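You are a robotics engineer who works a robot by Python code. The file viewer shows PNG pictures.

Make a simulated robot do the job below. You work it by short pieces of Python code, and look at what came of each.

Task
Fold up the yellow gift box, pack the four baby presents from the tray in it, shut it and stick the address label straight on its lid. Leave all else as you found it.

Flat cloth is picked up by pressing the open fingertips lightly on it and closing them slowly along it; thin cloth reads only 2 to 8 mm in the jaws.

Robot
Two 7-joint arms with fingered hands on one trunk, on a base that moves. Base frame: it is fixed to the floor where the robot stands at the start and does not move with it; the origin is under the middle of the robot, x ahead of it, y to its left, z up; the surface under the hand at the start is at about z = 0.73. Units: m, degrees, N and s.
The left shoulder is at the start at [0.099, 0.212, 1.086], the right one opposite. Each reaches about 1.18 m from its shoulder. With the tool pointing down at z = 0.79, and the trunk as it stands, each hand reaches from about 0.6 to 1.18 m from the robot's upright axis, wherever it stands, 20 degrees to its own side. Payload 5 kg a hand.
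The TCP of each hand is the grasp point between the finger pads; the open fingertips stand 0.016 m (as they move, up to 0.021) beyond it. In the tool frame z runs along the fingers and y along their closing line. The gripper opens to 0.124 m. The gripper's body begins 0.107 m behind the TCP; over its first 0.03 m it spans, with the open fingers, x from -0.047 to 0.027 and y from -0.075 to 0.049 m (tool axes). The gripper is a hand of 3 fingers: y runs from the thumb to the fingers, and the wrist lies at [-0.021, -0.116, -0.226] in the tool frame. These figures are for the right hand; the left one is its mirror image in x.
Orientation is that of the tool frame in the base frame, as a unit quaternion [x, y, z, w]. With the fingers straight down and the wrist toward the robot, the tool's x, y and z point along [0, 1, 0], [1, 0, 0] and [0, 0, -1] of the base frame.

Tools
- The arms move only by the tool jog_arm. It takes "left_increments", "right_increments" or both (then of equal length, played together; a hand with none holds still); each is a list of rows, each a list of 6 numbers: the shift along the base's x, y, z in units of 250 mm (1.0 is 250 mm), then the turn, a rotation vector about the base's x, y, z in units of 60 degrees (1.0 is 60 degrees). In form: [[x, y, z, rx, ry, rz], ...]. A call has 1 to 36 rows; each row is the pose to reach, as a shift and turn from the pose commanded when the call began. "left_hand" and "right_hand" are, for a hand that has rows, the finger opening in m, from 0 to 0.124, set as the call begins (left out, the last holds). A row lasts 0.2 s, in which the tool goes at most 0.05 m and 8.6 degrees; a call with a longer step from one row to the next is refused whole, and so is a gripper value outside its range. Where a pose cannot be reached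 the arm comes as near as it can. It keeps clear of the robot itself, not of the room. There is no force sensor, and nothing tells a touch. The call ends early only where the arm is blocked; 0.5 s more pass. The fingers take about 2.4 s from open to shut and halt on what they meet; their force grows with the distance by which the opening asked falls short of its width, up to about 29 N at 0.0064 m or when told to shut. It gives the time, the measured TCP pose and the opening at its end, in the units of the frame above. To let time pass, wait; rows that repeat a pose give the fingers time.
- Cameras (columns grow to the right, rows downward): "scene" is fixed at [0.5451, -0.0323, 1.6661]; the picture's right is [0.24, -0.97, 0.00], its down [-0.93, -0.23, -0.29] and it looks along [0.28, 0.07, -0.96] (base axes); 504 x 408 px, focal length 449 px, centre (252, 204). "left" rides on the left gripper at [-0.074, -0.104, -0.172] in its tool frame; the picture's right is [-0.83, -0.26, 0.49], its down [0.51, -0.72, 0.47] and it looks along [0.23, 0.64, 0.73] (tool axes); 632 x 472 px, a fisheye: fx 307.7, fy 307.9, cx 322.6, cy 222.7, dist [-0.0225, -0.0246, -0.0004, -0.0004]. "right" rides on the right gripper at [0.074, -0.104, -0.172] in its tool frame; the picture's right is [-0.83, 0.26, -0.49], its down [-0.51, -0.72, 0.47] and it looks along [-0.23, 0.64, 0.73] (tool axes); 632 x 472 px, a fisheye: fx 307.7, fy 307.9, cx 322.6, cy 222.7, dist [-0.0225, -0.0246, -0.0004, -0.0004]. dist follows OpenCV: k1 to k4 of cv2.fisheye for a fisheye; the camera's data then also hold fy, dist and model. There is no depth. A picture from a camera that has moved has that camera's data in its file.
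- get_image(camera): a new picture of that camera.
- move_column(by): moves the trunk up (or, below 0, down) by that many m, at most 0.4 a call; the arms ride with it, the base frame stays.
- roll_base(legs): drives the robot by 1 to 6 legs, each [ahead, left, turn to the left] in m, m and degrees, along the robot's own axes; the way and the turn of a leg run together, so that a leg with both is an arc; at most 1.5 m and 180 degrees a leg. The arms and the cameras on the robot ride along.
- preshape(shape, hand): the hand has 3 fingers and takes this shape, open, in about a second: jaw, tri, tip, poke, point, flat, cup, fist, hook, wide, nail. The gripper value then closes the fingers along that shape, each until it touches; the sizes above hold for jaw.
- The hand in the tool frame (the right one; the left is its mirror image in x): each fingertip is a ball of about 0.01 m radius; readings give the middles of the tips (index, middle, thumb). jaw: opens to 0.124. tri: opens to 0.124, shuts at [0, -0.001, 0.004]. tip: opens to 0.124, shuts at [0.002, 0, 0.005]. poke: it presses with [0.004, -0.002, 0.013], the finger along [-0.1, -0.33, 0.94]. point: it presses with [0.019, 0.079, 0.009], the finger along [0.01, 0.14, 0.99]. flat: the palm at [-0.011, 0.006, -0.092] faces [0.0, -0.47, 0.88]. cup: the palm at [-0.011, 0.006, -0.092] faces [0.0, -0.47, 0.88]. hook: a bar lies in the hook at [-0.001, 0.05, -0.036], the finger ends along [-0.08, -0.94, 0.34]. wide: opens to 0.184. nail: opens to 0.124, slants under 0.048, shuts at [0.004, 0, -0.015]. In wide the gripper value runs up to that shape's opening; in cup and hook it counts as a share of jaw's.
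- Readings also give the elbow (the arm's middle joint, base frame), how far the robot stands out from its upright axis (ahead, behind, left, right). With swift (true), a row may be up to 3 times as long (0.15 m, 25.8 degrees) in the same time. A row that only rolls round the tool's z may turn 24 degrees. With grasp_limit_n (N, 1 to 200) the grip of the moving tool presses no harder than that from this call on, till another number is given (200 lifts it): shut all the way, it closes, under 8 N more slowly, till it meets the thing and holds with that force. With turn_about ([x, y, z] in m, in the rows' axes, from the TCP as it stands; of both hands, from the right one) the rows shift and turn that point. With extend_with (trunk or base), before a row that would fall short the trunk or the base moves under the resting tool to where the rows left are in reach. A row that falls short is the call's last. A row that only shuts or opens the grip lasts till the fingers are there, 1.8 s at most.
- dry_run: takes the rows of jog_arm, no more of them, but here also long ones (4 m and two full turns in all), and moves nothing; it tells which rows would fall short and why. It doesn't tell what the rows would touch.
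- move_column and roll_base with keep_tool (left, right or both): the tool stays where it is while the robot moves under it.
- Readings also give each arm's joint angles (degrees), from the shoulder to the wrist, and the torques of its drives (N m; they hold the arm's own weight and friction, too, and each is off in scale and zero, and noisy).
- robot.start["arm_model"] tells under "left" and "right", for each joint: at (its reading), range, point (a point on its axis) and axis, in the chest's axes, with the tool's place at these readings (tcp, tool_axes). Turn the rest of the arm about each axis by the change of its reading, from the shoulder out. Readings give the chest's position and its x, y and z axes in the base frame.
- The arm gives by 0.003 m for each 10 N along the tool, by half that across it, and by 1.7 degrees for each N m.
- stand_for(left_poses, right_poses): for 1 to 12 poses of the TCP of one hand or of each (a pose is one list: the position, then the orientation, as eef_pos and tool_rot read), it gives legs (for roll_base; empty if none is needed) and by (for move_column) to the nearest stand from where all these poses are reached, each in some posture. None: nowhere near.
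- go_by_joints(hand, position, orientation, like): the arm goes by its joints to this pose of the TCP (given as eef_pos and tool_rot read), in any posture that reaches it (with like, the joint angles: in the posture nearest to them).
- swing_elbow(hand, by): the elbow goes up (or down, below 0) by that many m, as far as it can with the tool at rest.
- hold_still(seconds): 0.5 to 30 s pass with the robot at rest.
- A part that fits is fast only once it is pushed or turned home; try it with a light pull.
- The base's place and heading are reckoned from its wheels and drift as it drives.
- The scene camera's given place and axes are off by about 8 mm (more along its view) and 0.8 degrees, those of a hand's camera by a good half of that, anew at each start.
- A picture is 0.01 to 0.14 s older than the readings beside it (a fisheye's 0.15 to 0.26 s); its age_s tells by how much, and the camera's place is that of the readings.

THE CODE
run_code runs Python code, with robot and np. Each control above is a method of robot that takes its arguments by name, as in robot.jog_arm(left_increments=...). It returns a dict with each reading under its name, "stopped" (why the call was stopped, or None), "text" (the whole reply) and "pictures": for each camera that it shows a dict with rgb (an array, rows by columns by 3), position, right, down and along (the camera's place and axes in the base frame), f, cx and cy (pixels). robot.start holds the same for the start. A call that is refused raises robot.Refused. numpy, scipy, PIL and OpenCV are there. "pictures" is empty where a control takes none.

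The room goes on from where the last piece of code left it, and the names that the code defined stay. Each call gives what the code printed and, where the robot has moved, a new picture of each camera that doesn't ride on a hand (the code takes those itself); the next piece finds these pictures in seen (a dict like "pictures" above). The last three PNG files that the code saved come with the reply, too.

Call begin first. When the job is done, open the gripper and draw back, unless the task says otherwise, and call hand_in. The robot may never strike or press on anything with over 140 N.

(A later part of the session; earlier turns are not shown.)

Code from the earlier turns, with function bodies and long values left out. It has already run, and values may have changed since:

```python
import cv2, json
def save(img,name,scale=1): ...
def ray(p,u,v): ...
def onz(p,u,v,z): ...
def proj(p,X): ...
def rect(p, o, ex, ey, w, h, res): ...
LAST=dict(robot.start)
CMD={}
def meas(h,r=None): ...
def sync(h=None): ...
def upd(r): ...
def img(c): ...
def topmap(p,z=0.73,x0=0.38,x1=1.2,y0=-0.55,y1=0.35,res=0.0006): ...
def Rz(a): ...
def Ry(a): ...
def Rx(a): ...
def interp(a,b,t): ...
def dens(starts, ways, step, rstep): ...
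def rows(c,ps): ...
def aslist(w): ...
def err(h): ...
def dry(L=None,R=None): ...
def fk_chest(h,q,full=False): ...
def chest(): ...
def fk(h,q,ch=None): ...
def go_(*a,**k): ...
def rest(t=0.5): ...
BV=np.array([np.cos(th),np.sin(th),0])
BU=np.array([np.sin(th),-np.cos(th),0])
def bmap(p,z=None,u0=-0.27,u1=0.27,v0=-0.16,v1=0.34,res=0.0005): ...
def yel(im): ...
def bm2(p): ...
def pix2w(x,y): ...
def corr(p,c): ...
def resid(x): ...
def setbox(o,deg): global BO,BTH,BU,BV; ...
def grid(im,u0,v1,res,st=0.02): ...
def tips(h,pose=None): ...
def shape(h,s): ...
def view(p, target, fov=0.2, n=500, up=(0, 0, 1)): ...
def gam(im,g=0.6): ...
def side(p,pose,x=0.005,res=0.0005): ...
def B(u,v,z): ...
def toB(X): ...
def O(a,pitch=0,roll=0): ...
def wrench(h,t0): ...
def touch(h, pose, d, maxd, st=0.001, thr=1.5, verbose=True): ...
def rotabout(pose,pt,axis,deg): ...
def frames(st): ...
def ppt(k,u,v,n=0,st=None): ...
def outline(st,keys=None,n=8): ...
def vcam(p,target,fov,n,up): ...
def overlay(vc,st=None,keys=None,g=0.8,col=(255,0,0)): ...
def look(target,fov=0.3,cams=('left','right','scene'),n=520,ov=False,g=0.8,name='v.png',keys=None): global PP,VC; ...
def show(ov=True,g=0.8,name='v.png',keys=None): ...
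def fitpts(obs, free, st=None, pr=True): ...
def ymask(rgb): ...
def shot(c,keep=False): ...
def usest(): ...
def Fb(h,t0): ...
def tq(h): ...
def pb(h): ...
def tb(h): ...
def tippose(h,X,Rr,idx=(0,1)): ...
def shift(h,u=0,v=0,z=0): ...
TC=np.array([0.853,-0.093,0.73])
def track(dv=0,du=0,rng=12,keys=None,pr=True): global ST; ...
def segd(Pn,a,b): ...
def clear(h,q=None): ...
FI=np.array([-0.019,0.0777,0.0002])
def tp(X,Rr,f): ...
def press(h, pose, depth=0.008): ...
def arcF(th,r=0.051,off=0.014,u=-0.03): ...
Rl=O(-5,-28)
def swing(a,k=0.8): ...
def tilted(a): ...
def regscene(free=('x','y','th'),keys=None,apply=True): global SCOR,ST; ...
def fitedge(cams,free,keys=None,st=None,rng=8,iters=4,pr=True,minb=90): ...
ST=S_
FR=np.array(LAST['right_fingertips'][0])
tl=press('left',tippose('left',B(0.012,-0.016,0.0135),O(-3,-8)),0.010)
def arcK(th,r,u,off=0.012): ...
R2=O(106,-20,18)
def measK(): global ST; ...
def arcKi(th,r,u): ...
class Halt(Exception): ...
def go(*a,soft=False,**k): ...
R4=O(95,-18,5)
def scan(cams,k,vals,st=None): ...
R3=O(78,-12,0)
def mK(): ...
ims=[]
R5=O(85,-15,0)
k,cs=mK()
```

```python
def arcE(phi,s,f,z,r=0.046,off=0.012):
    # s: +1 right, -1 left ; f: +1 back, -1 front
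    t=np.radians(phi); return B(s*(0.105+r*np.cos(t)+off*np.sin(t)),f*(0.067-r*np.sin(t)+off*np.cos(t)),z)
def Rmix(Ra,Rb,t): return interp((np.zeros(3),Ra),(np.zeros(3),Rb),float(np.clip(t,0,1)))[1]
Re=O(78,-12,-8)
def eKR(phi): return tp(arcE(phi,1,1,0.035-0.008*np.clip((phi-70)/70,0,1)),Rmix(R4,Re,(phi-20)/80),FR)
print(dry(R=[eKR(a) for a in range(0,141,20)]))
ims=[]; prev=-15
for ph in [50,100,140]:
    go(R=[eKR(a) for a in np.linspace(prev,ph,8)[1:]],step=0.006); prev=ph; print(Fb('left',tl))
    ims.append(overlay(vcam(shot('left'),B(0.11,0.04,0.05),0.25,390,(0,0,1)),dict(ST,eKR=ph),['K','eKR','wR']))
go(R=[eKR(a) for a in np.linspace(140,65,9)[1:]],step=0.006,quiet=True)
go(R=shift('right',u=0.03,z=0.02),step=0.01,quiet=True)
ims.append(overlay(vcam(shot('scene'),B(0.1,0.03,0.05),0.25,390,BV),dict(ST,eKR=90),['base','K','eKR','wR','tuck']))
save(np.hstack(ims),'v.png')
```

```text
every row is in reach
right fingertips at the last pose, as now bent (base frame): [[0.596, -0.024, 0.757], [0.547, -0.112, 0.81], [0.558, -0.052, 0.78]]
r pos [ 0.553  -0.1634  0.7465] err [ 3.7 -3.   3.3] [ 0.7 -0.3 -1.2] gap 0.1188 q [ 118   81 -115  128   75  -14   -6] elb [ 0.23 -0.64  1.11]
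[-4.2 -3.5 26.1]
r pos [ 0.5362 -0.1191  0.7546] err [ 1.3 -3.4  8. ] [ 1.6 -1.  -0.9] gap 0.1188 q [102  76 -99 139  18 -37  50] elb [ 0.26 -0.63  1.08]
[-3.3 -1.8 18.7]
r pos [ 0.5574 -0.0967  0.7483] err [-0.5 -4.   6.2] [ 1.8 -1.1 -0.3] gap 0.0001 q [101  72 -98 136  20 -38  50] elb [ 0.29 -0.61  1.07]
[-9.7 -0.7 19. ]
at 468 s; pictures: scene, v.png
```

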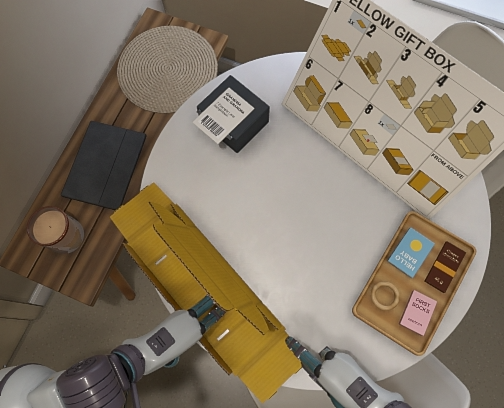

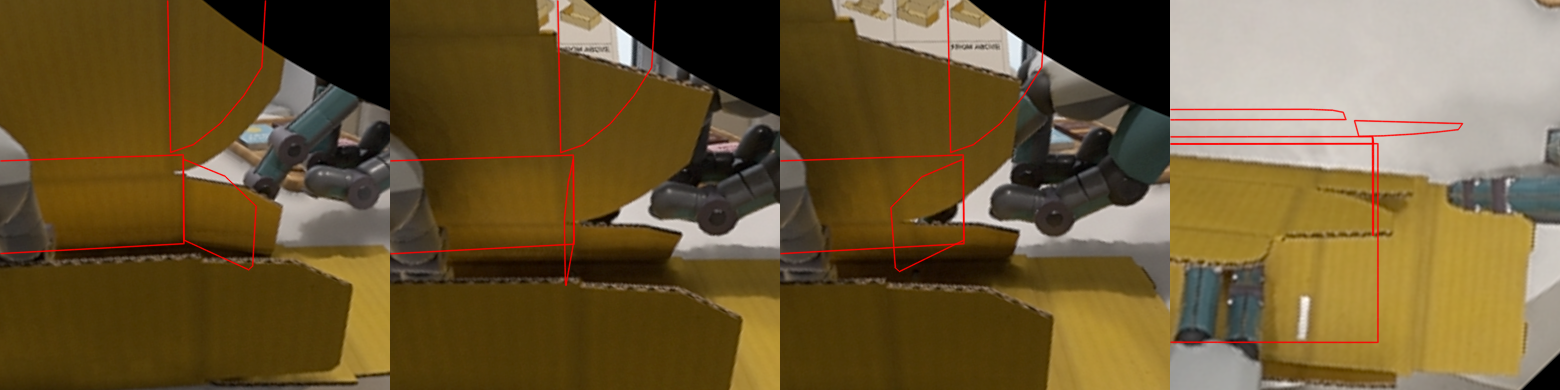

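```python
look(B(0.0,0.0,0.05),[0.5,0.45,0.6],ov=False)
print(tb('left'),Fb('left',tl),tb('right'))
```

```text
[[  24.6  -17.    13.7]
 [   0.3  -14.5   12.6]
 [   9.2 -157.5  -11.3]] [ 1.1 -5.  20. ] [[163.2  28.3  54.5]
 [266.7  51.3 102.1]
 [210.6  18.7  76.1]]
at 471 s; pictures: v.png
```

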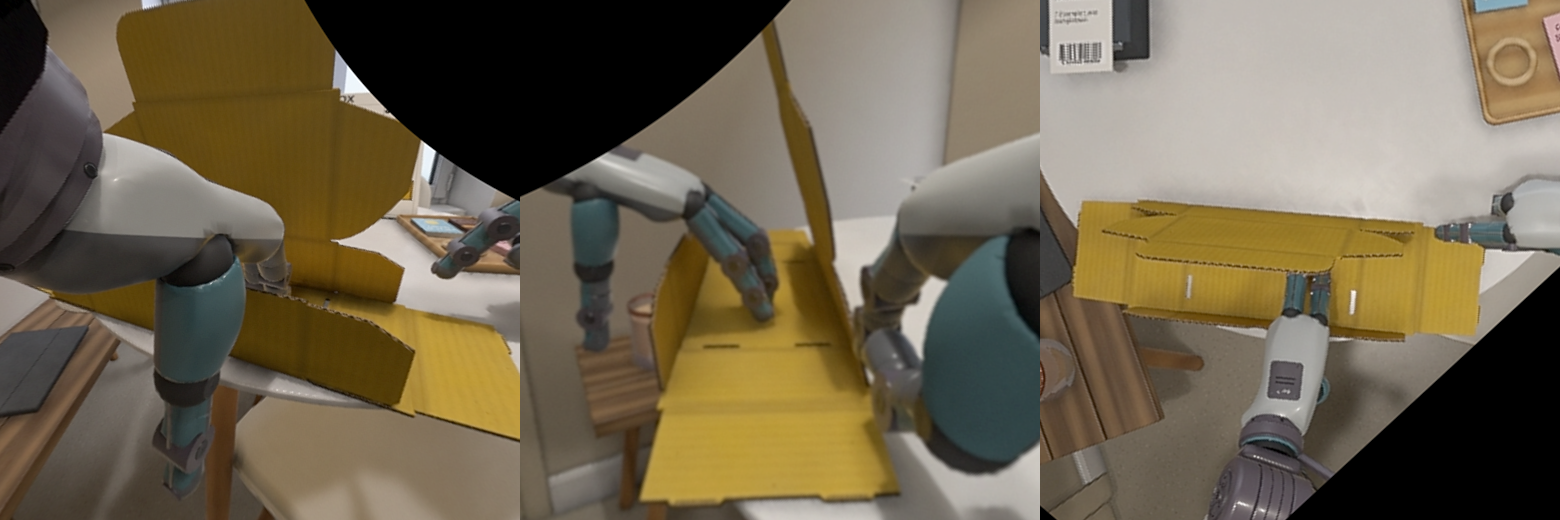

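```python
c=B(-0.036,-0.018,0); ST.update(x=c[0],y=c[1],th=ST['th']-4.5,K=108,F=88,eKR=0)
ST=fitedge([PP['scene'],PP['right'],PP['left']],['x','y','th'],['SL','SR','IL','IR','base'],rng=8,iters=6,minb=50)
ST['K']=scan([PP['left'],PP['right'],PP['scene']],'K',np.arange(95,120,1.)); print(ST['K'])
ST=fitedge([PP['scene'],PP['right'],PP['left']],['x','y','th','K','F'],None,rng=5,iters=4,minb=50)
usest(); print(toB(TC),tb('left')); show()
```

```text
{'x': 0.6233, 'y': 0.0973, 'th': -34.9275} n 229 mad 0.33
105.0
{'x': 0.6232, 'y': 0.0971, 'th': -34.7747, 'K': 105.6204, 'F': 86.3593} n 566 mad 0.46
[0.025  0.2972 0.    ] [[  65.6   -3.3   13.7]
 [  41.1   -3.    12.6]
 [  62.7 -144.6  -11.3]]
at 471 s; pictures: v.png
```

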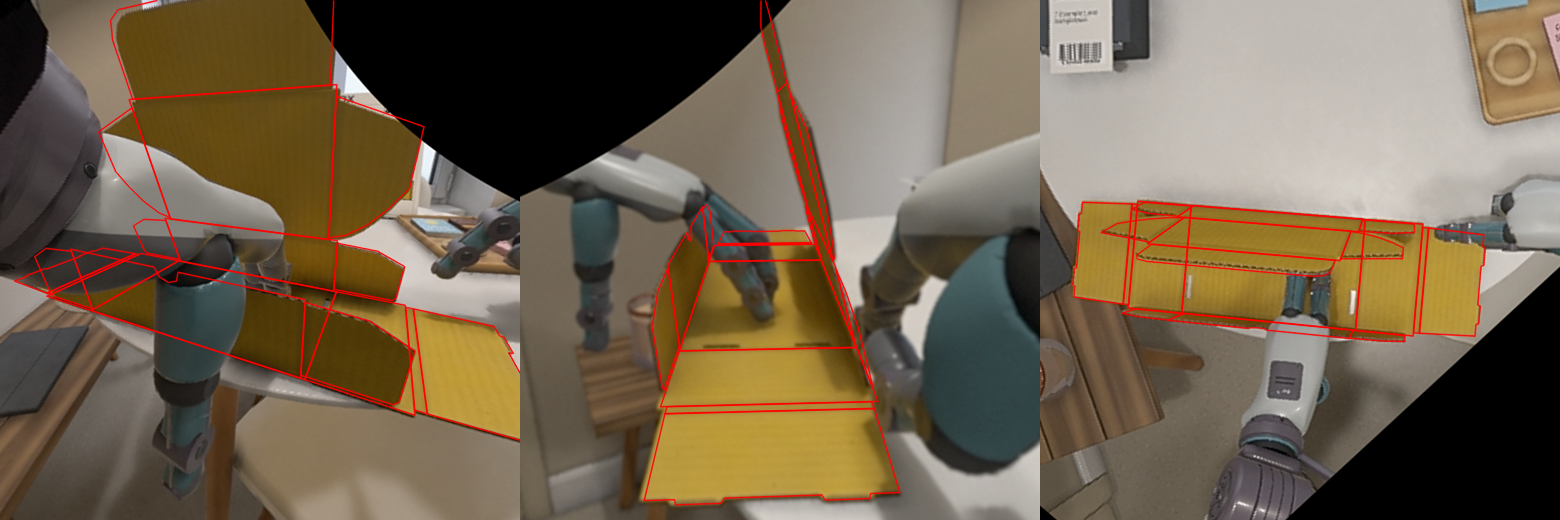

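```python
go(R=[tp(B(0.26,0.03,0.10),O(85,-12,0),FR),tp(B(0.33,0.10,0.14),O(85,-12,0),FR)],quiet=True)
go(L=shift('left',z=0.02),step=0.006,quiet=True)
go(L=shift('left',z=0.07,v=-0.02),step=0.015,quiet=True)
go(L=(B(-0.02,-0.071,0.11),O(0,-4)),lh=0.045,hold=4,quiet=True)
ST=fitedge([shot('scene'),shot('right')],['x','y','th'],None,rng=5,iters=4,minb=50); usest()
go(L=(B(-0.0,-0.069,0.11),O(0,-2)),quiet=True)
go(L=(B(-0.0,-0.069,0.036),O(0,-2)),step=0.012,quiet=True)
go(lh=0.0,grasp_limit_n=15,hold=4)
def carry(h,o,th,n=12,lift=0.001,step=0.006):
    p=CMD[h]; c=np.array([ST['x'],ST['y'],0]); d=np.array([o[0],o[1],0])-c; dth=th-ST['th']; W=[]
    for t in np.linspace(0,1,n+1)[1:]:
        Q=Rz(dth*t); W.append((c+d*t+Q.apply(p[0]-c)+[0,0,lift*min(1,4*t,4*(1-t))],Q*p[1]))
    go(**{'L' if h=='left' else 'R':W},step=step,rstep=2)
    ST.update(x=o[0],y=o[1],th=th); usest()
carry('left',(0.596,0.012),-22)
look(B(0.0,0.0,0.05),[0.5,0.5,0.6],ov=True)
```

```text
{'x': 0.6258, 'y': 0.0966, 'th': -35.1599} n 616 mad 0.45
l pos [0.5689 0.1353 0.7653] err [-0.5 -1.  -0.7] [-0.1 -0.  -0.2] gap 0.0001 q [ 66  42 -45 129  43 -75  21] elb [0.23 0.56 0.84]
l pos [0.5321 0.0363 0.7659] err [ 0.1 -1.5 -0.1] [-0.   0.1  0.1] gap 0.0001 q [ 65  29 -52 133  22 -92  40] elb [0.27 0.46 0.78]
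at 490 s; pictures: scene, v.png
```

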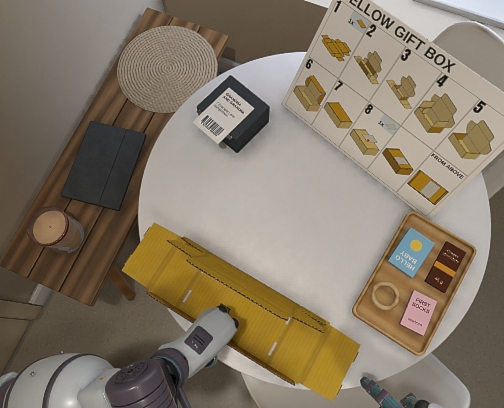

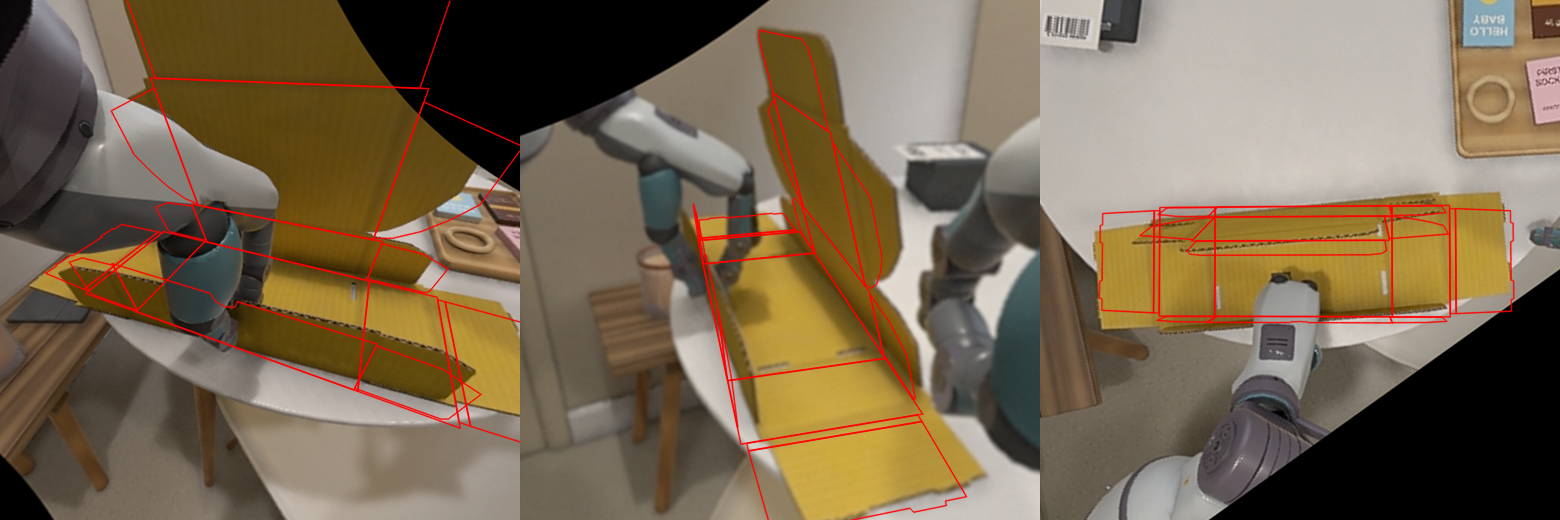

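```python
go(L=(CMD['left'][0]+0.004*(-BU),Rz(-5)*CMD['left'][1]),rstep=1,quiet=True)
go(lh=0.045,hold=4,quiet=True)
go(L=shift('left',z=0.08),step=0.015,quiet=True)
def fitall(free=('x','y','th'),rng=10,cams=('scene','left','right'),keys=None):
    global ST,PP
    PP={c:shot(c) for c in ('scene','left','right')}
    ST=fitedge([PP[c] for c in cams],list(free),keys,rng=rng,iters=6,minb=50); usest()
ST['th']=-20
fitall(cams=('scene',),rng=12); fitall(('x','y','th','K','F'),rng=6)
look(B(0.0,0.0,0.05),[0.5,0.5,0.6],ov=True)
```

```text
{'x': 0.5982, 'y': 0.017, 'th': -21.3561} n 250 mad 0.29
{'x': 0.5976, 'y': 0.0157, 'th': -21.3639, 'K': 103.9047, 'F': 87.5409} n 768 mad 0.31
at 496 s; pictures: scene, v.png
```

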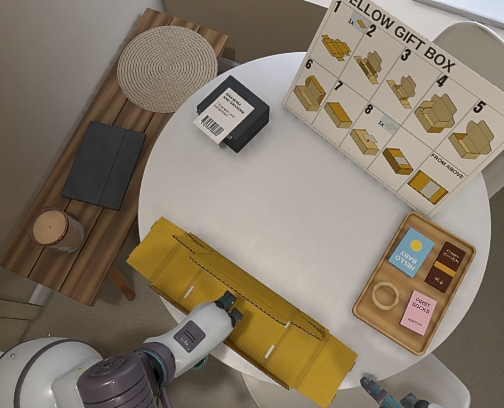

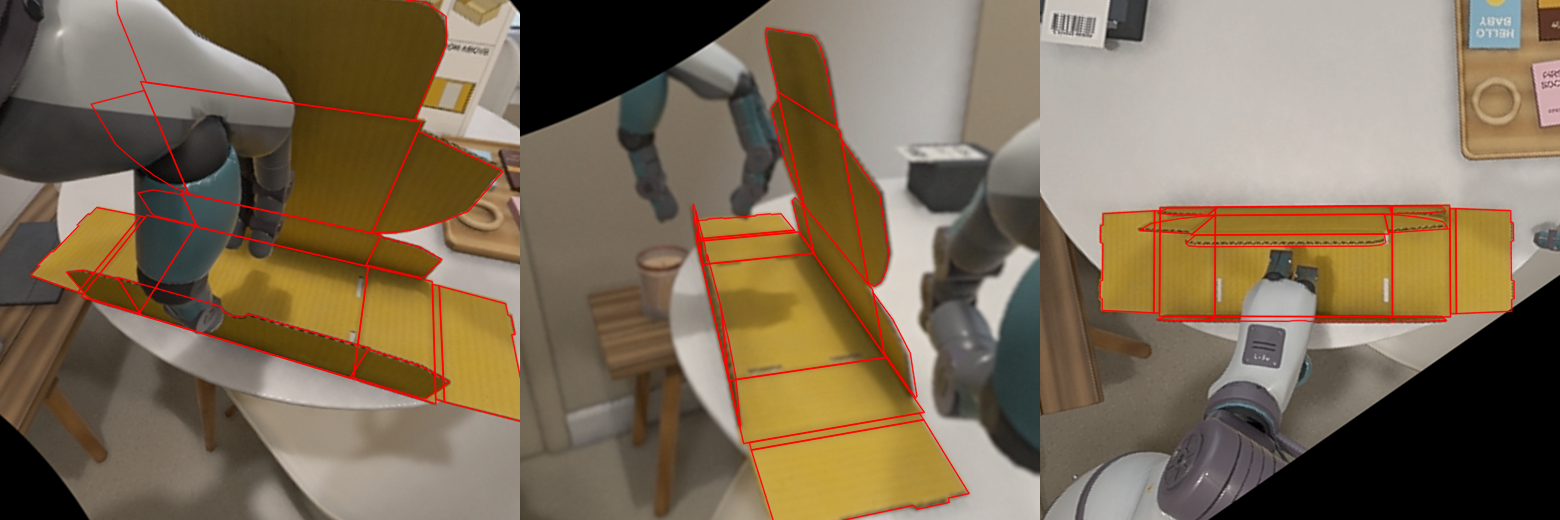

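```python
go(L=(B(-0.025,-0.09,0.115),O(-3,-8)),lh=0.124,grasp_limit_n=200,hold=6,quiet=True)
go(L=tippose('left',B(-0.025,-0.016,0.04),O(-3,-8)),quiet=True,step=0.015)
tl=press('left',tippose('left',B(-0.025,-0.016,0.0135),O(-3,-8)),0.014)
R3=O(62,-8,0)
print(dry(R=[tp(B(0.20,0.015,0.11),O(80,-8,0),FR),tp(B(0.07,0.02,0.095),R3,FR),tp(arcKi(65,0.09,0.07),R3,FR)]))
go(R=[tp(B(0.20,0.015,0.12),O(80,-8,0),FR),tp(B(0.12,0.012,0.10),O(70,-8,0),FR),tp(B(0.07,0.015,0.09),R3,FR)],step=0.02)
go(R=[tp(arcKi(a,0.085,0.07),R3,FR) for a in np.linspace(110,70,8)],step=0.005,quiet=True)
cs=[shot('scene'),shot('right')]; k=scan(cs,'K',np.arange(50,110,1.0)); print('pushed',k)
ims=[overlay(vcam(cs[0],B(0.0,0.08,0.1),0.4,520,BV),dict(ST,K=k))]
go(R=[tp(arcKi(a,0.085,0.07),R3,FR) for a in np.linspace(70,110,8)],step=0.005,quiet=True); rest()
k,cs=mK(); print('rest',k); ims.append(overlay(vcam(cs[0],B(0.0,0.08,0.1),0.4,520,BV),dict(ST,K=k)))
save(np.hstack(ims),'v.png')
```

```text
press left [-0.1 -0.6 16.6] lag [-0.6 -1.6  9.6] tips [[-11.3, -18.2, 11.6], [-34.7, -14.2, 13.0], [-26.5, -157.0, -10.3]]
every row is in reach
right fingertips at the last pose, as now bent (base frame): [[0.659, -0.083, 0.817], [0.608, -0.17, 0.874], [0.622, -0.109, 0.844]]
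r pos [ 0.5394 -0.1182  0.8099] err [0.8 0.9 1.8] [-0.1  0.1 -0.2] gap 0.0 q [110  76 -97 140  42 -43  45] elb [ 0.26 -0.63  1.1 ]
pushed 72.0
rest 88.0
at 513 s; pictures: scene, v.png
```

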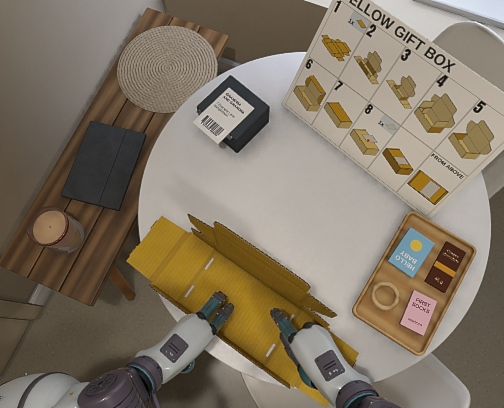

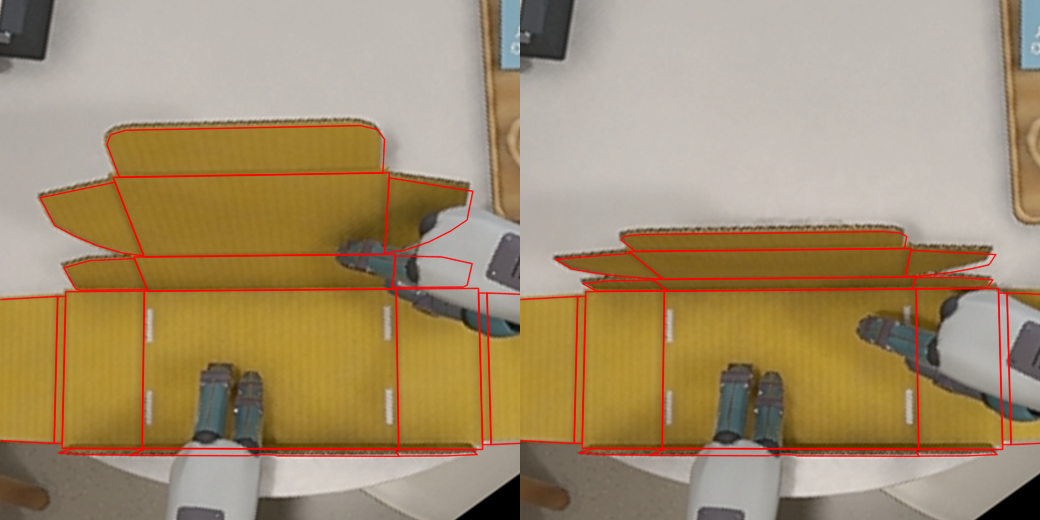

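```python
go(R=[tp(arcKi(a,0.083,0.07),R3,FR) for a in np.linspace(105,54,10)],step=0.005,quiet=True)
cs=[shot('scene'),shot('right')]; k=scan(cs,'K',np.arange(40,110,1.0)); print('pushed',k)
ims=[overlay(vcam(cs[0],B(0.0,0.08,0.1),0.4,520,BV),dict(ST,K=k))]
go(R=[tp(arcKi(a,0.083,0.07),R3,FR) for a in np.linspace(54,108,10)],step=0.005,quiet=True); rest()
k,cs=mK(); print('rest',k); ims.append(overlay(vcam(cs[0],B(0.0,0.08,0.1),0.4,520,BV),dict(ST,K=k)))
save(np.hstack(ims),'v.png')
```

```text
pushed 55.0
rest 70.0
at 521 s; pictures: scene, v.png
```

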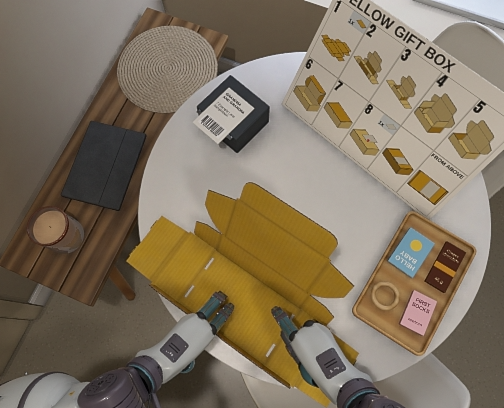

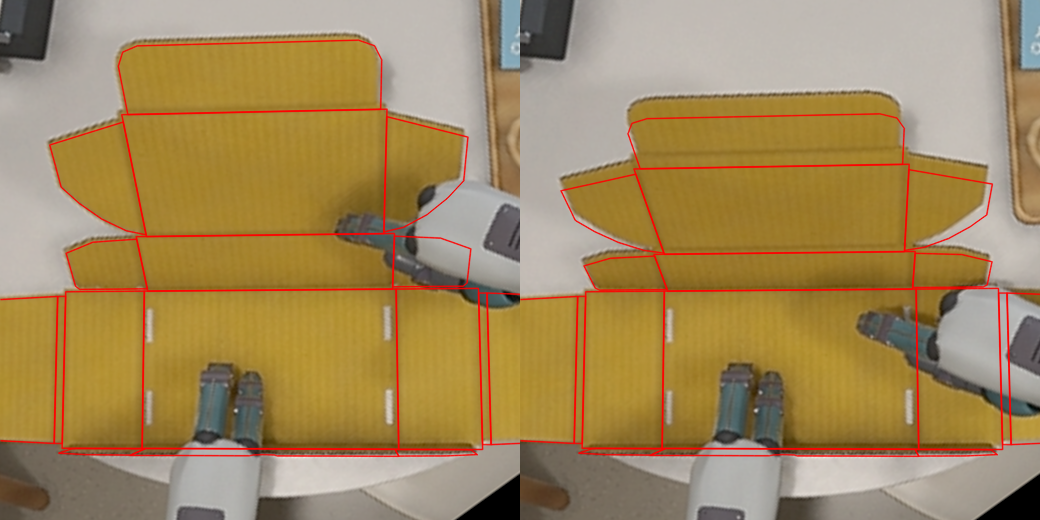

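```python
R2=O(104,-15,18)
ST['K']=66
go(R=[tp(B(0.12,0.012,0.10),O(70,-8,0),FR),tp(B(0.21,0.03,0.11),O(85,-10,0),FR),tp(B(0.23,0.10,0.10),O(95,-12,10),FR),tp(B(0.20,0.13,0.06),R2,FR),tp(B(0.16,0.135,0.04),R2,FR),tp(B(0.12,0.125,0.036),R2,FR)],step=0.015)
ims=[overlay(vcam(shot('scene'),B(0.0,0.08,0.1),0.45,390,BV))]
go(R=tp(arcK(52,0.053,0.05,0.014),R2,FR),step=0.01,quiet=True)
def mK(lo=60): 
    cs=[shot('scene'),shot('right')]; k=scan(cs,'K',np.arange(lo,110,1.0)); return k,cs
for mx in [105,120,128,133]:
    go(R=[tp(arcK(a,0.053,0.05,0.012),R2,FR) for a in np.linspace(60,mx,10)],step=0.006,quiet=True)
    go(R=[tp(arcK(a,0.053,0.05,0.012),R2,FR) for a in np.linspace(mx,62,10)[1:]],step=0.005,quiet=True)
    rest(1); k,cs=mK(); print(mx,k); ims.append(overlay(vcam(cs[0],B(0.0,0.05,0.1),0.35,390,BV),dict(ST,K=k)))
    if k>=93: break
save(np.hstack(ims[:1]+ims[-3:]),'v.png')
```

```text
r pos [ 0.6779 -0.217   0.7395] err [0.7 0.5 0.1] [-0.3 -0.1 -0.3] gap 0.1192 q [ 110   61 -100   84  146  -62  -77] elb [ 0.37 -0.56  1.08]
105 80.0
120 83.0
128 90.0
133 95.0
at 564 s; pictures: scene, v.png
```

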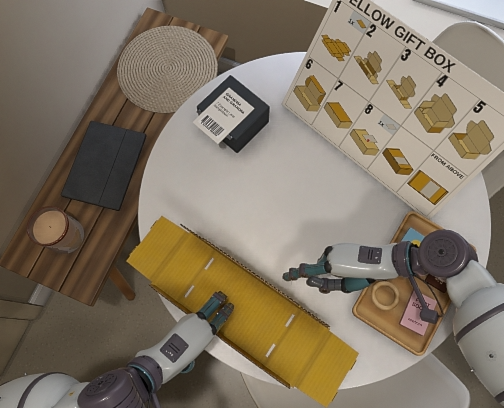

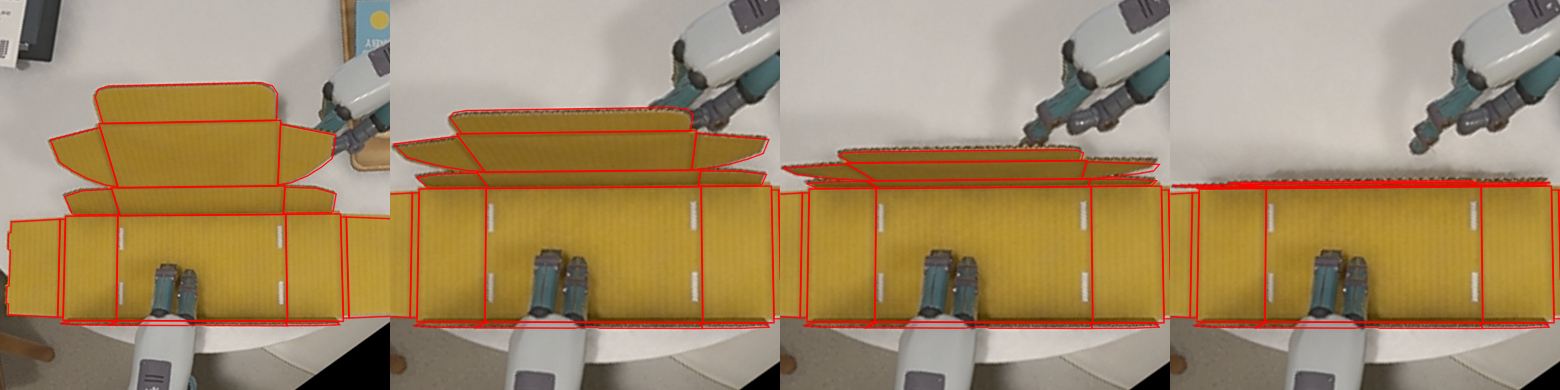

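```python
ST['K']=95
go(R=[tp(B(0.14,0.125,0.06),R2,FR),tp(B(0.22,0.11,0.11),O(95,-12,10),FR),(B(0.27,0.02,0.14),O(80,0,0))],step=0.02,quiet=True)
shape('right','jaw')
go(L=shift('left',z=0.02),step=0.006,quiet=True)
go(L=shift('left',z=0.08,v=-0.02),step=0.015,quiet=True)
go(L=(B(-0.05,-0.19,0.10),O(-5,-25)),quiet=True)
shape('left','point')
go(R=[(B(0.15,0.005,0.12),O(80,0,0)),(B(0.02,0.008,0.11),O(80,0,0))],rh=0.06)
print(LAST['right_fingertips'])
fitall(('x','y','th'),rng=6,keys=['SL','SR','IL','IR','F','eFL','eFR'])
go(R=(B(0.0,0.016,0.05),O(80,0,-3)),step=0.015,quiet=True)
tr=press('right',(B(0.0,0.016,0.0195),O(80,0,-3)),0.011)
FI=np.array(LAST['left_fingertips'][0]); Rl=O(-5,-25)
go(L=tp(B(-0.03,-0.12,0.055),Rl,FI),step=0.02)
look(B(0.0,0.0,0.05),[0.4,0.35,0.5],ov=True)
```

```text
NOTE ['left hand out of reach, approached as far as the arm can: row 1 (row 1: joint 4 at its end (1 is at the shoulder); short by 0.021 m and 4.0 degrees)']
STOPPED None
left err [ 62.8158 -49.3485  -5.7   ] [ 6.5064 13.8098  1.5136]
Traceback (most recent call last):
  File "code61", line 7, in <module>
    go(L=(B(-0.05,-0.19,0.10),O(-5,-25)),quiet=True)
    ~~^^^^^^^^^^^^^^^^^^^^^^^^^^^^^^^^^^^^^^^^^^^^^^
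  File "code48", line 6, in go
    if not ok and not soft: raise Halt('move stopped')
                            ^^^^^^^^^^^^^^^^^^^^^^^^^^
Halt: move stopped
at 573 s; pictures: scene
```

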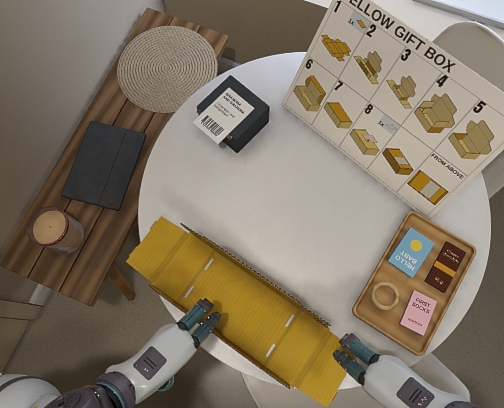

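```python
r=upd(robot.move_column(by=0.10)); sync(); print(LAST['chest position'])
go(L=(B(-0.05,-0.17,0.10),O(-10,-18)))
shape('left','point')
go(R=[(B(0.15,0.005,0.13),O(80,0,0)),(B(0.02,0.008,0.11),O(80,0,0))],rh=0.06)
print(LAST['right_fingertips'])
fitall(('x','y','th'),rng=6,keys=['SL','SR','IL','IR','F','eFL','eFR'])
go(R=(B(0.0,0.016,0.05),O(80,0,-3)),step=0.015,quiet=True)
tr=press('right',(B(0.0,0.016,0.0195),O(80,0,-3)),0.011)
FI=np.array(LAST['left_fingertips'][0]); Rl=O(-10,-18)
go(L=tp(B(-0.03,-0.105,0.055),Rl,FI),step=0.02)
look(B(0.0,0.0,0.05),[0.4,0.35,0.5],ov=True)
```

```text
[0.0293, 0.0232, 1.2458]
l pos [0.4586 0.124  0.8312] err [ 1.1 -0.2  1.2] [ 0.1 -0.2  0.2] gap 0.1217 q [ 30  45 -34 142  19 -59  24] elb [0.04 0.56 0.89]
r pos [ 0.5949 -0.0065  0.842 ] err [-2.9 -0.6  2. ] [-0.1  0.1  0.3] gap 0.0598 q [ 73  49 -59 120  59 -62   8] elb [ 0.35 -0.5   1.02]
[[0.0079, 0.0391, 0.0048], [-0.0148, 0.0392, 0.0046], [0.0005, -0.0416, 0.0027]]
{'x': 0.599, 'y': 0.0168, 'th': -20.737} n 411 mad 0.47
press right [ 2.   0.9 19. ] lag [-0.8 -0.5 10.3] tips [[-39.1, 14.7, 13.8], [-35.3, 37.0, 15.2], [41.6, 7.8, 15.9]]
l pos [0.4615 0.1333 0.7658] err [ 1.   0.5 -0.1] [ 0.  -0.1 -0. ] gap 0.0 q [ 25  45 -35 136  15 -50  23] elb [0.01 0.56 0.88]
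at 589 s; pictures: scene, v.png
```

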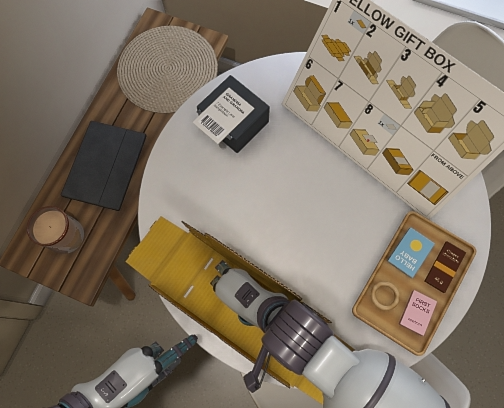

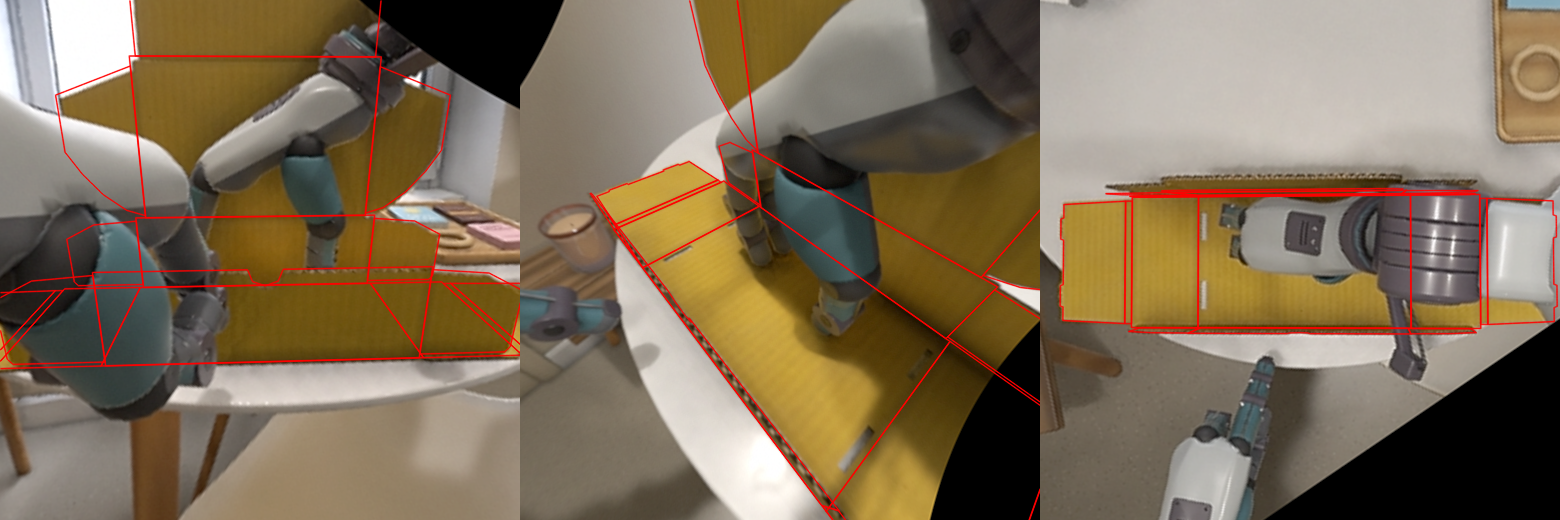

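```python
go(L=[tp(arcF(a,0.051,0.013),Rl,FI) for a in np.linspace(80,144,12)],step=0.006); print(Fb('right',tr))
ims=[overlay(vcam(shot('right'),B(-0.0,-0.05,0.03),0.25,500,(0,0,1)),dict(ST,F=142),['base','F'])]
go(L=[tp(arcF(a,0.051,0.013),Rl,FI) for a in np.linspace(144,85,10)[1:]]+[tp(B(-0.03,-0.11,0.06),Rl,FI)],step=0.006,quiet=True)
ims.append(overlay(vcam(shot('right'),B(-0.0,-0.05,0.03),0.25,500,(0,0,1)),dict(ST,F=94),['base','F']))
ims.append(overlay(vcam(shot('scene'),B(-0.0,-0.05,0.03),0.35,500,BV),dict(ST,F=94),['base','F']))
save(np.hstack(ims),'v.png')
```

```text
l pos [0.5283 0.1072 0.7564] err [ 0.8 -0.3  4. ] [-0.4 -0.9 -0.1] gap 0.0 q [ 33  38 -38 128  18 -50  20] elb [0.07 0.52 0.85]
[ 3.9 -0.7 19.6]
at 598 s; pictures: scene, v.png
```

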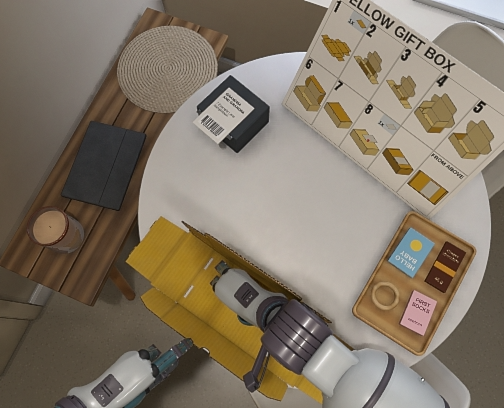

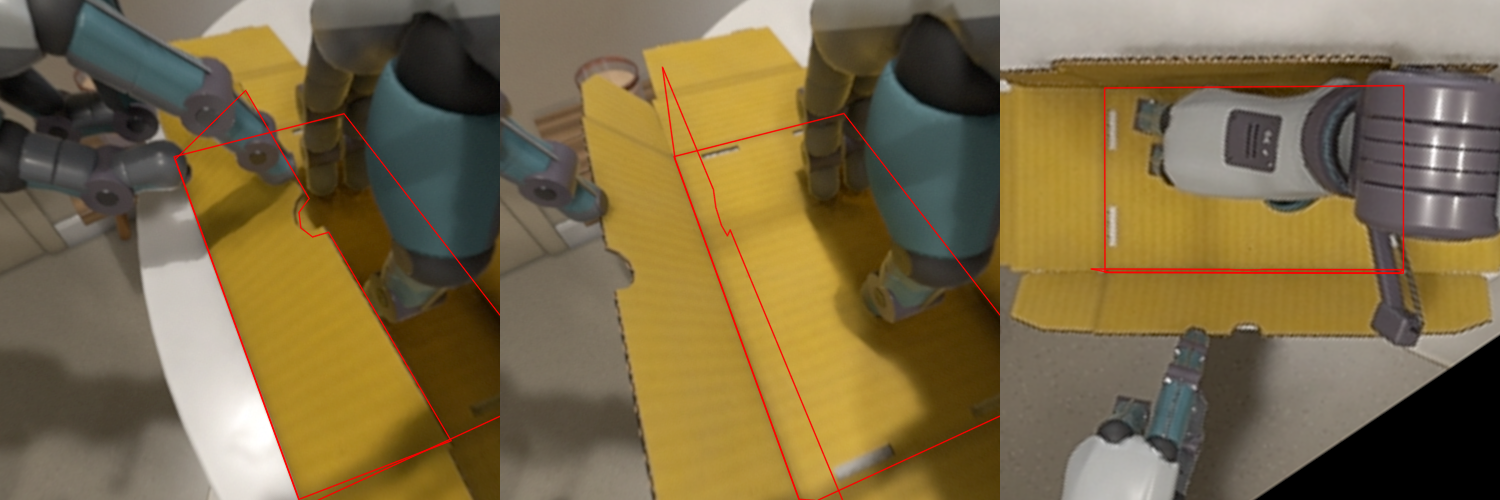

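```python
print(tb('left'))
go(L=shift('left',z=0.025),step=0.005,quiet=True); rest()
cs=[shot('scene'),shot('right')]; k=scan(cs,'F',np.arange(30,110,1.0)); print(k); ST['F']=k
look(B(0.0,-0.07,0.03),[0.3,0.25,0.4],ov=True,keys=['base','F'])
```

```text
[[ -32.8 -116.7   60.6]
 [ -78.6 -203.9  106.6]
 [ -32.1 -155.    87.1]]
64.0
at 600 s; pictures: scene, v.png
```

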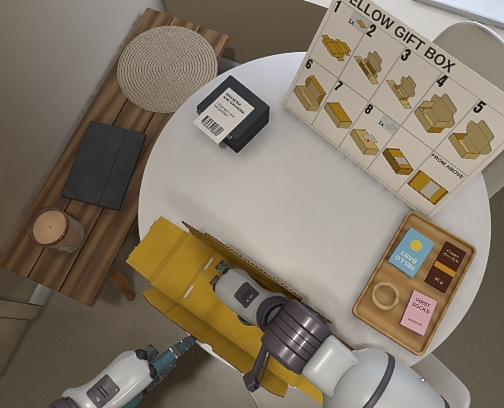

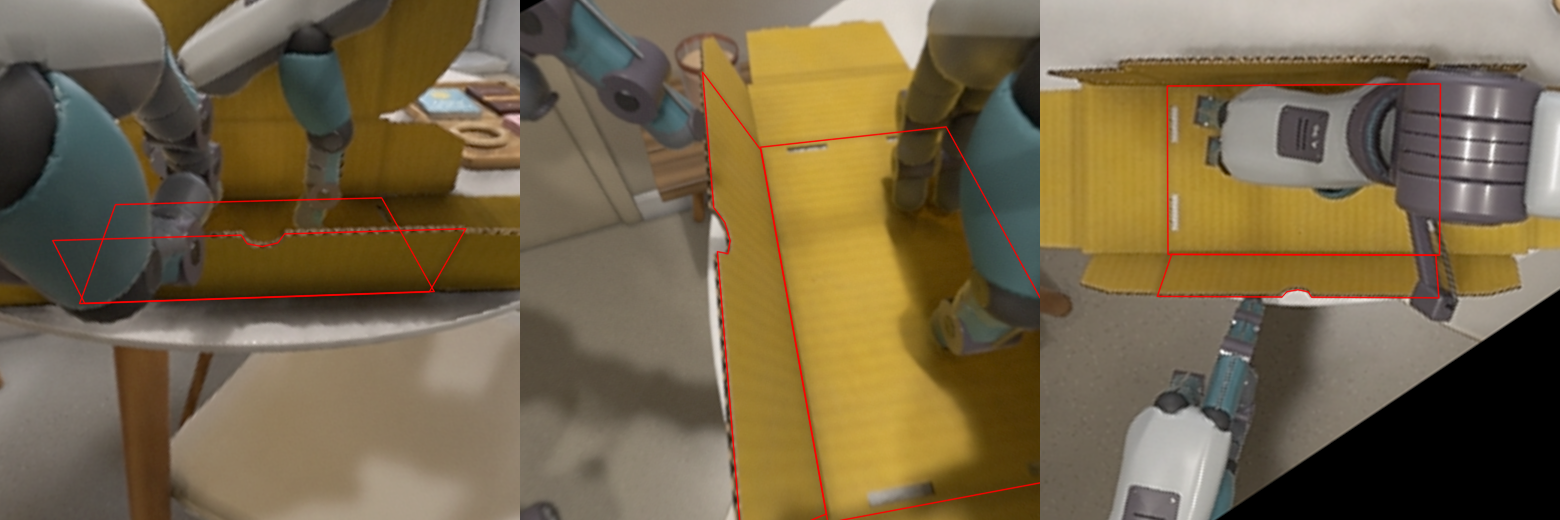

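```python
go(L=tp(B(-0.03,-0.135,0.06),Rl,FI),step=0.01,quiet=True)
go(R=shift('right',z=0.02),step=0.005,quiet=True)
go(R=(B(0.005,0.021,0.03),O(86,0,-5)),step=0.01,quiet=True)
tr=press('right',(B(0.005,0.021,0.0195),O(86,0,-5)),0.011)
Rl=O(-12,-24)
print(dry(L=[tp(arcF(a,0.044,0.016),Rl,FI) for a in [50,90,140]]))
go(L=tp(B(-0.03,-0.125,0.035),Rl,FI),step=0.01,quiet=True)
ims=[]; prev=55
for th in [100,125,135]:
    go(L=[tp(arcF(a,0.044,0.016),Rl,FI) for a in np.linspace(prev,th,7)[1:]],step=0.005); prev=th
    ims.append(overlay(vcam(shot('right'),B(-0.0,-0.05,0.03),0.22,500,(0,0,1)),dict(ST,F=th),['base','F']))
save(np.hstack(ims),'v.png')
```

```text
press right [ 3.1 -4.  18.1] lag [-2.3  0.1 10.8] tips [[-33.2, 13.6, 14.0], [-32.3, 36.5, 16.3], [47.1, 16.3, 14.6]]
every row is in reach
left fingertips at the last pose, as now bent (base frame): [[0.571, 0.057, 0.777], [0.498, 0.143, 0.806], [0.526, 0.081, 0.791]]
l pos [0.4922 0.1229 0.7508] err [-0.1  0.2 -0. ] [ 0.1 -0.1 -0.1] gap 0.1192 q [ 26  44 -36 130  15 -40  21] elb [0.02 0.55 0.87]
l pos [0.5096 0.1162 0.7505] err [-1.6  0.7  0.5] [ 0.1 -0.3 -0.1] gap 0.1192 q [ 28  42 -37 128  16 -40  20] elb [0.03 0.54 0.87]
l pos [0.5166 0.1115 0.749 ] err [-1.8 -1.3  1.8] [-0.1 -0.5 -0.1] gap 0.1192 q [ 29  41 -37 128  16 -40  19] elb [0.04 0.54 0.86]
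at 614 s; pictures: scene, v.png
```

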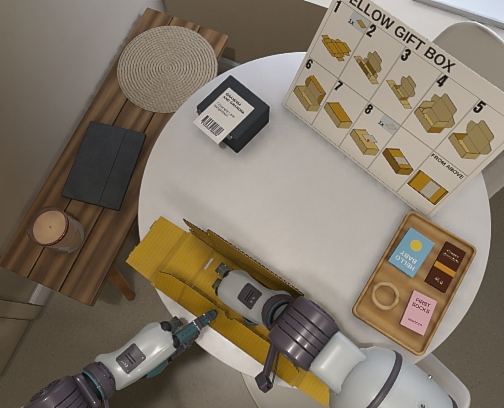

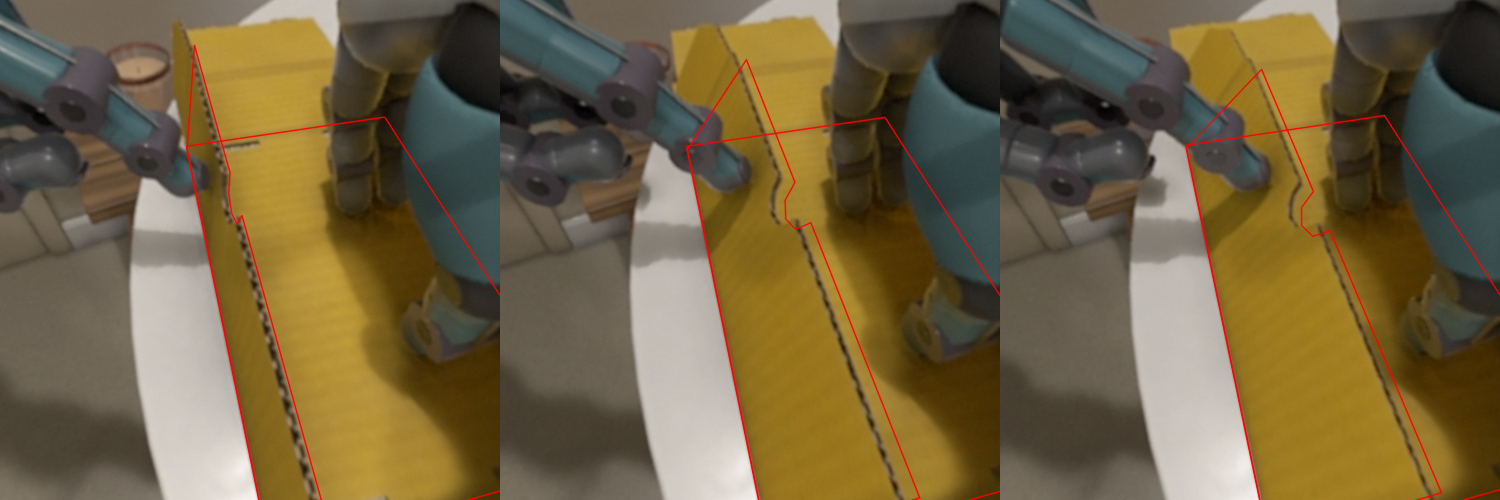

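```python
go(L=[tp(arcF(a,0.044,0.016),Rl,FI) for a in [139,143,146]],step=0.003)
ims=[overlay(vcam(shot('right'),B(-0.0,-0.05,0.03),0.22,500,(0,0,1)),dict(ST,F=141),['base','F'])]
go(L=[tp(arcF(a,0.044,0.016),Rl,FI) for a in np.linspace(146,84,10)[1:]],step=0.005)
ims.append(overlay(vcam(shot('right'),B(-0.0,-0.05,0.03),0.22,500,(0,0,1)),dict(ST,F=93),['base','F']))
ims.append(overlay(vcam(shot('scene'),B(-0.0,-0.05,0.03),0.35,500,BV),dict(ST,F=93),['base','F']))
save(np.hstack(ims),'v.png')
```

```text
l pos [0.5246 0.1101 0.7442] err [-1.   0.   1.6] [-0.1 -0.5 -0.1] gap 0.0 q [ 30  41 -38 126  16 -40  19] elb [0.05 0.53 0.86]
l pos [0.4798 0.1279 0.7477] err [-0.9  0.8  0.9] [ 0.2 -0.2  0.1] gap 0.0 q [ 24  44 -35 131  14 -39  21] elb [0.   0.55 0.88]
at 619 s; pictures: scene, v.png
```

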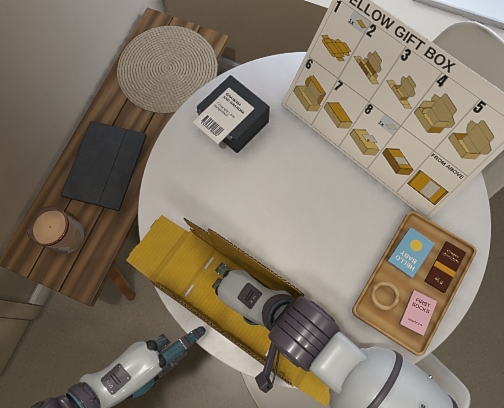

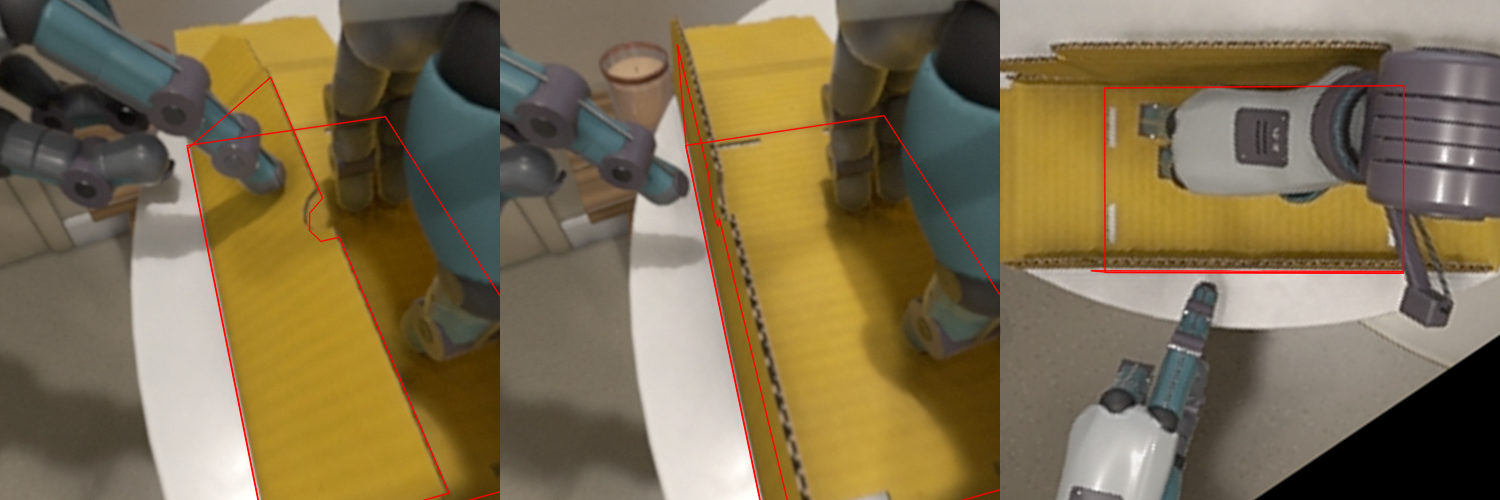

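```python
ST.update(F=96,K=86)
go(L=[tp(B(-0.05,-0.13,0.06),Rl,FI),tp(B(-0.14,-0.13,0.11),O(-30,-18),FI),tp(B(-0.22,-0.03,0.12),O(-55,-15),FI)],step=0.02)
go(R=shift('right',z=0.02),step=0.005,quiet=True)
go(R=[(B(0.01,0.0,0.06),O(80,0,0)),(B(0.01,-0.015,0.105),O(70,0,0))],rh=0.02,step=0.015,quiet=True)
go(R=(B(0.01,-0.018,0.105),O(5,0,0)))
fitall(('x','y','th'),rng=6,keys=['SL','SR','IL','IR'])
go(R=[(B(0.01,-0.006,0.06),O(3,0,0)),(B(0.01,-0.006,0.026),O(3,0,0))],step=0.01,quiet=True)
go(rh=0.045,hold=6); print(tb('right'))
cs=[shot('scene'),shot('left')]; ST['K']=scan(cs,'K',np.arange(75,105,1.0)); ST['F']=scan(cs,'F',np.arange(75,105,1.0)); print(ST['K'],ST['F'])
look(B(0.0,0.0,0.05),[0.3,0.35,0.45],ov=True)
```

```text
l pos [0.6484 0.3058 0.8361] err [-0.2 -0.1  1.5] [-0.  -0.1 -0.2] gap 0.0 q [ 70  54 -49  93 109 -62 -64] elb [0.21 0.63 1.03]
r pos [0.5771 0.0119 0.8373] err [-1.5 -1.9  2.3] [-0.2  0.   0. ] gap 0.0191 q [  64   31  -57  126   12 -112   79] elb [ 0.36 -0.38  0.91]
NEAR right ('chair', 0.027)
{'x': 0.5995, 'y': 0.0167, 'th': -21.1949} n 193 mad 0.84
NEAR right ('chair', 0.025)
r pos [0.5889 0.008  0.7591] err [-1.4 -1.5  3.1] [-0.1  0.3  0.4] gap 0.0445 q [  60   31  -60  120    8 -104   82] elb [ 0.33 -0.39  0.89]
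[[  1.4  24.2  24.2]
 [ 25.6  25.8  24.1]
 [ 13.8 -40.4  24.6]]
88.0 94.0
at 633 s; pictures: scene, v.png
```

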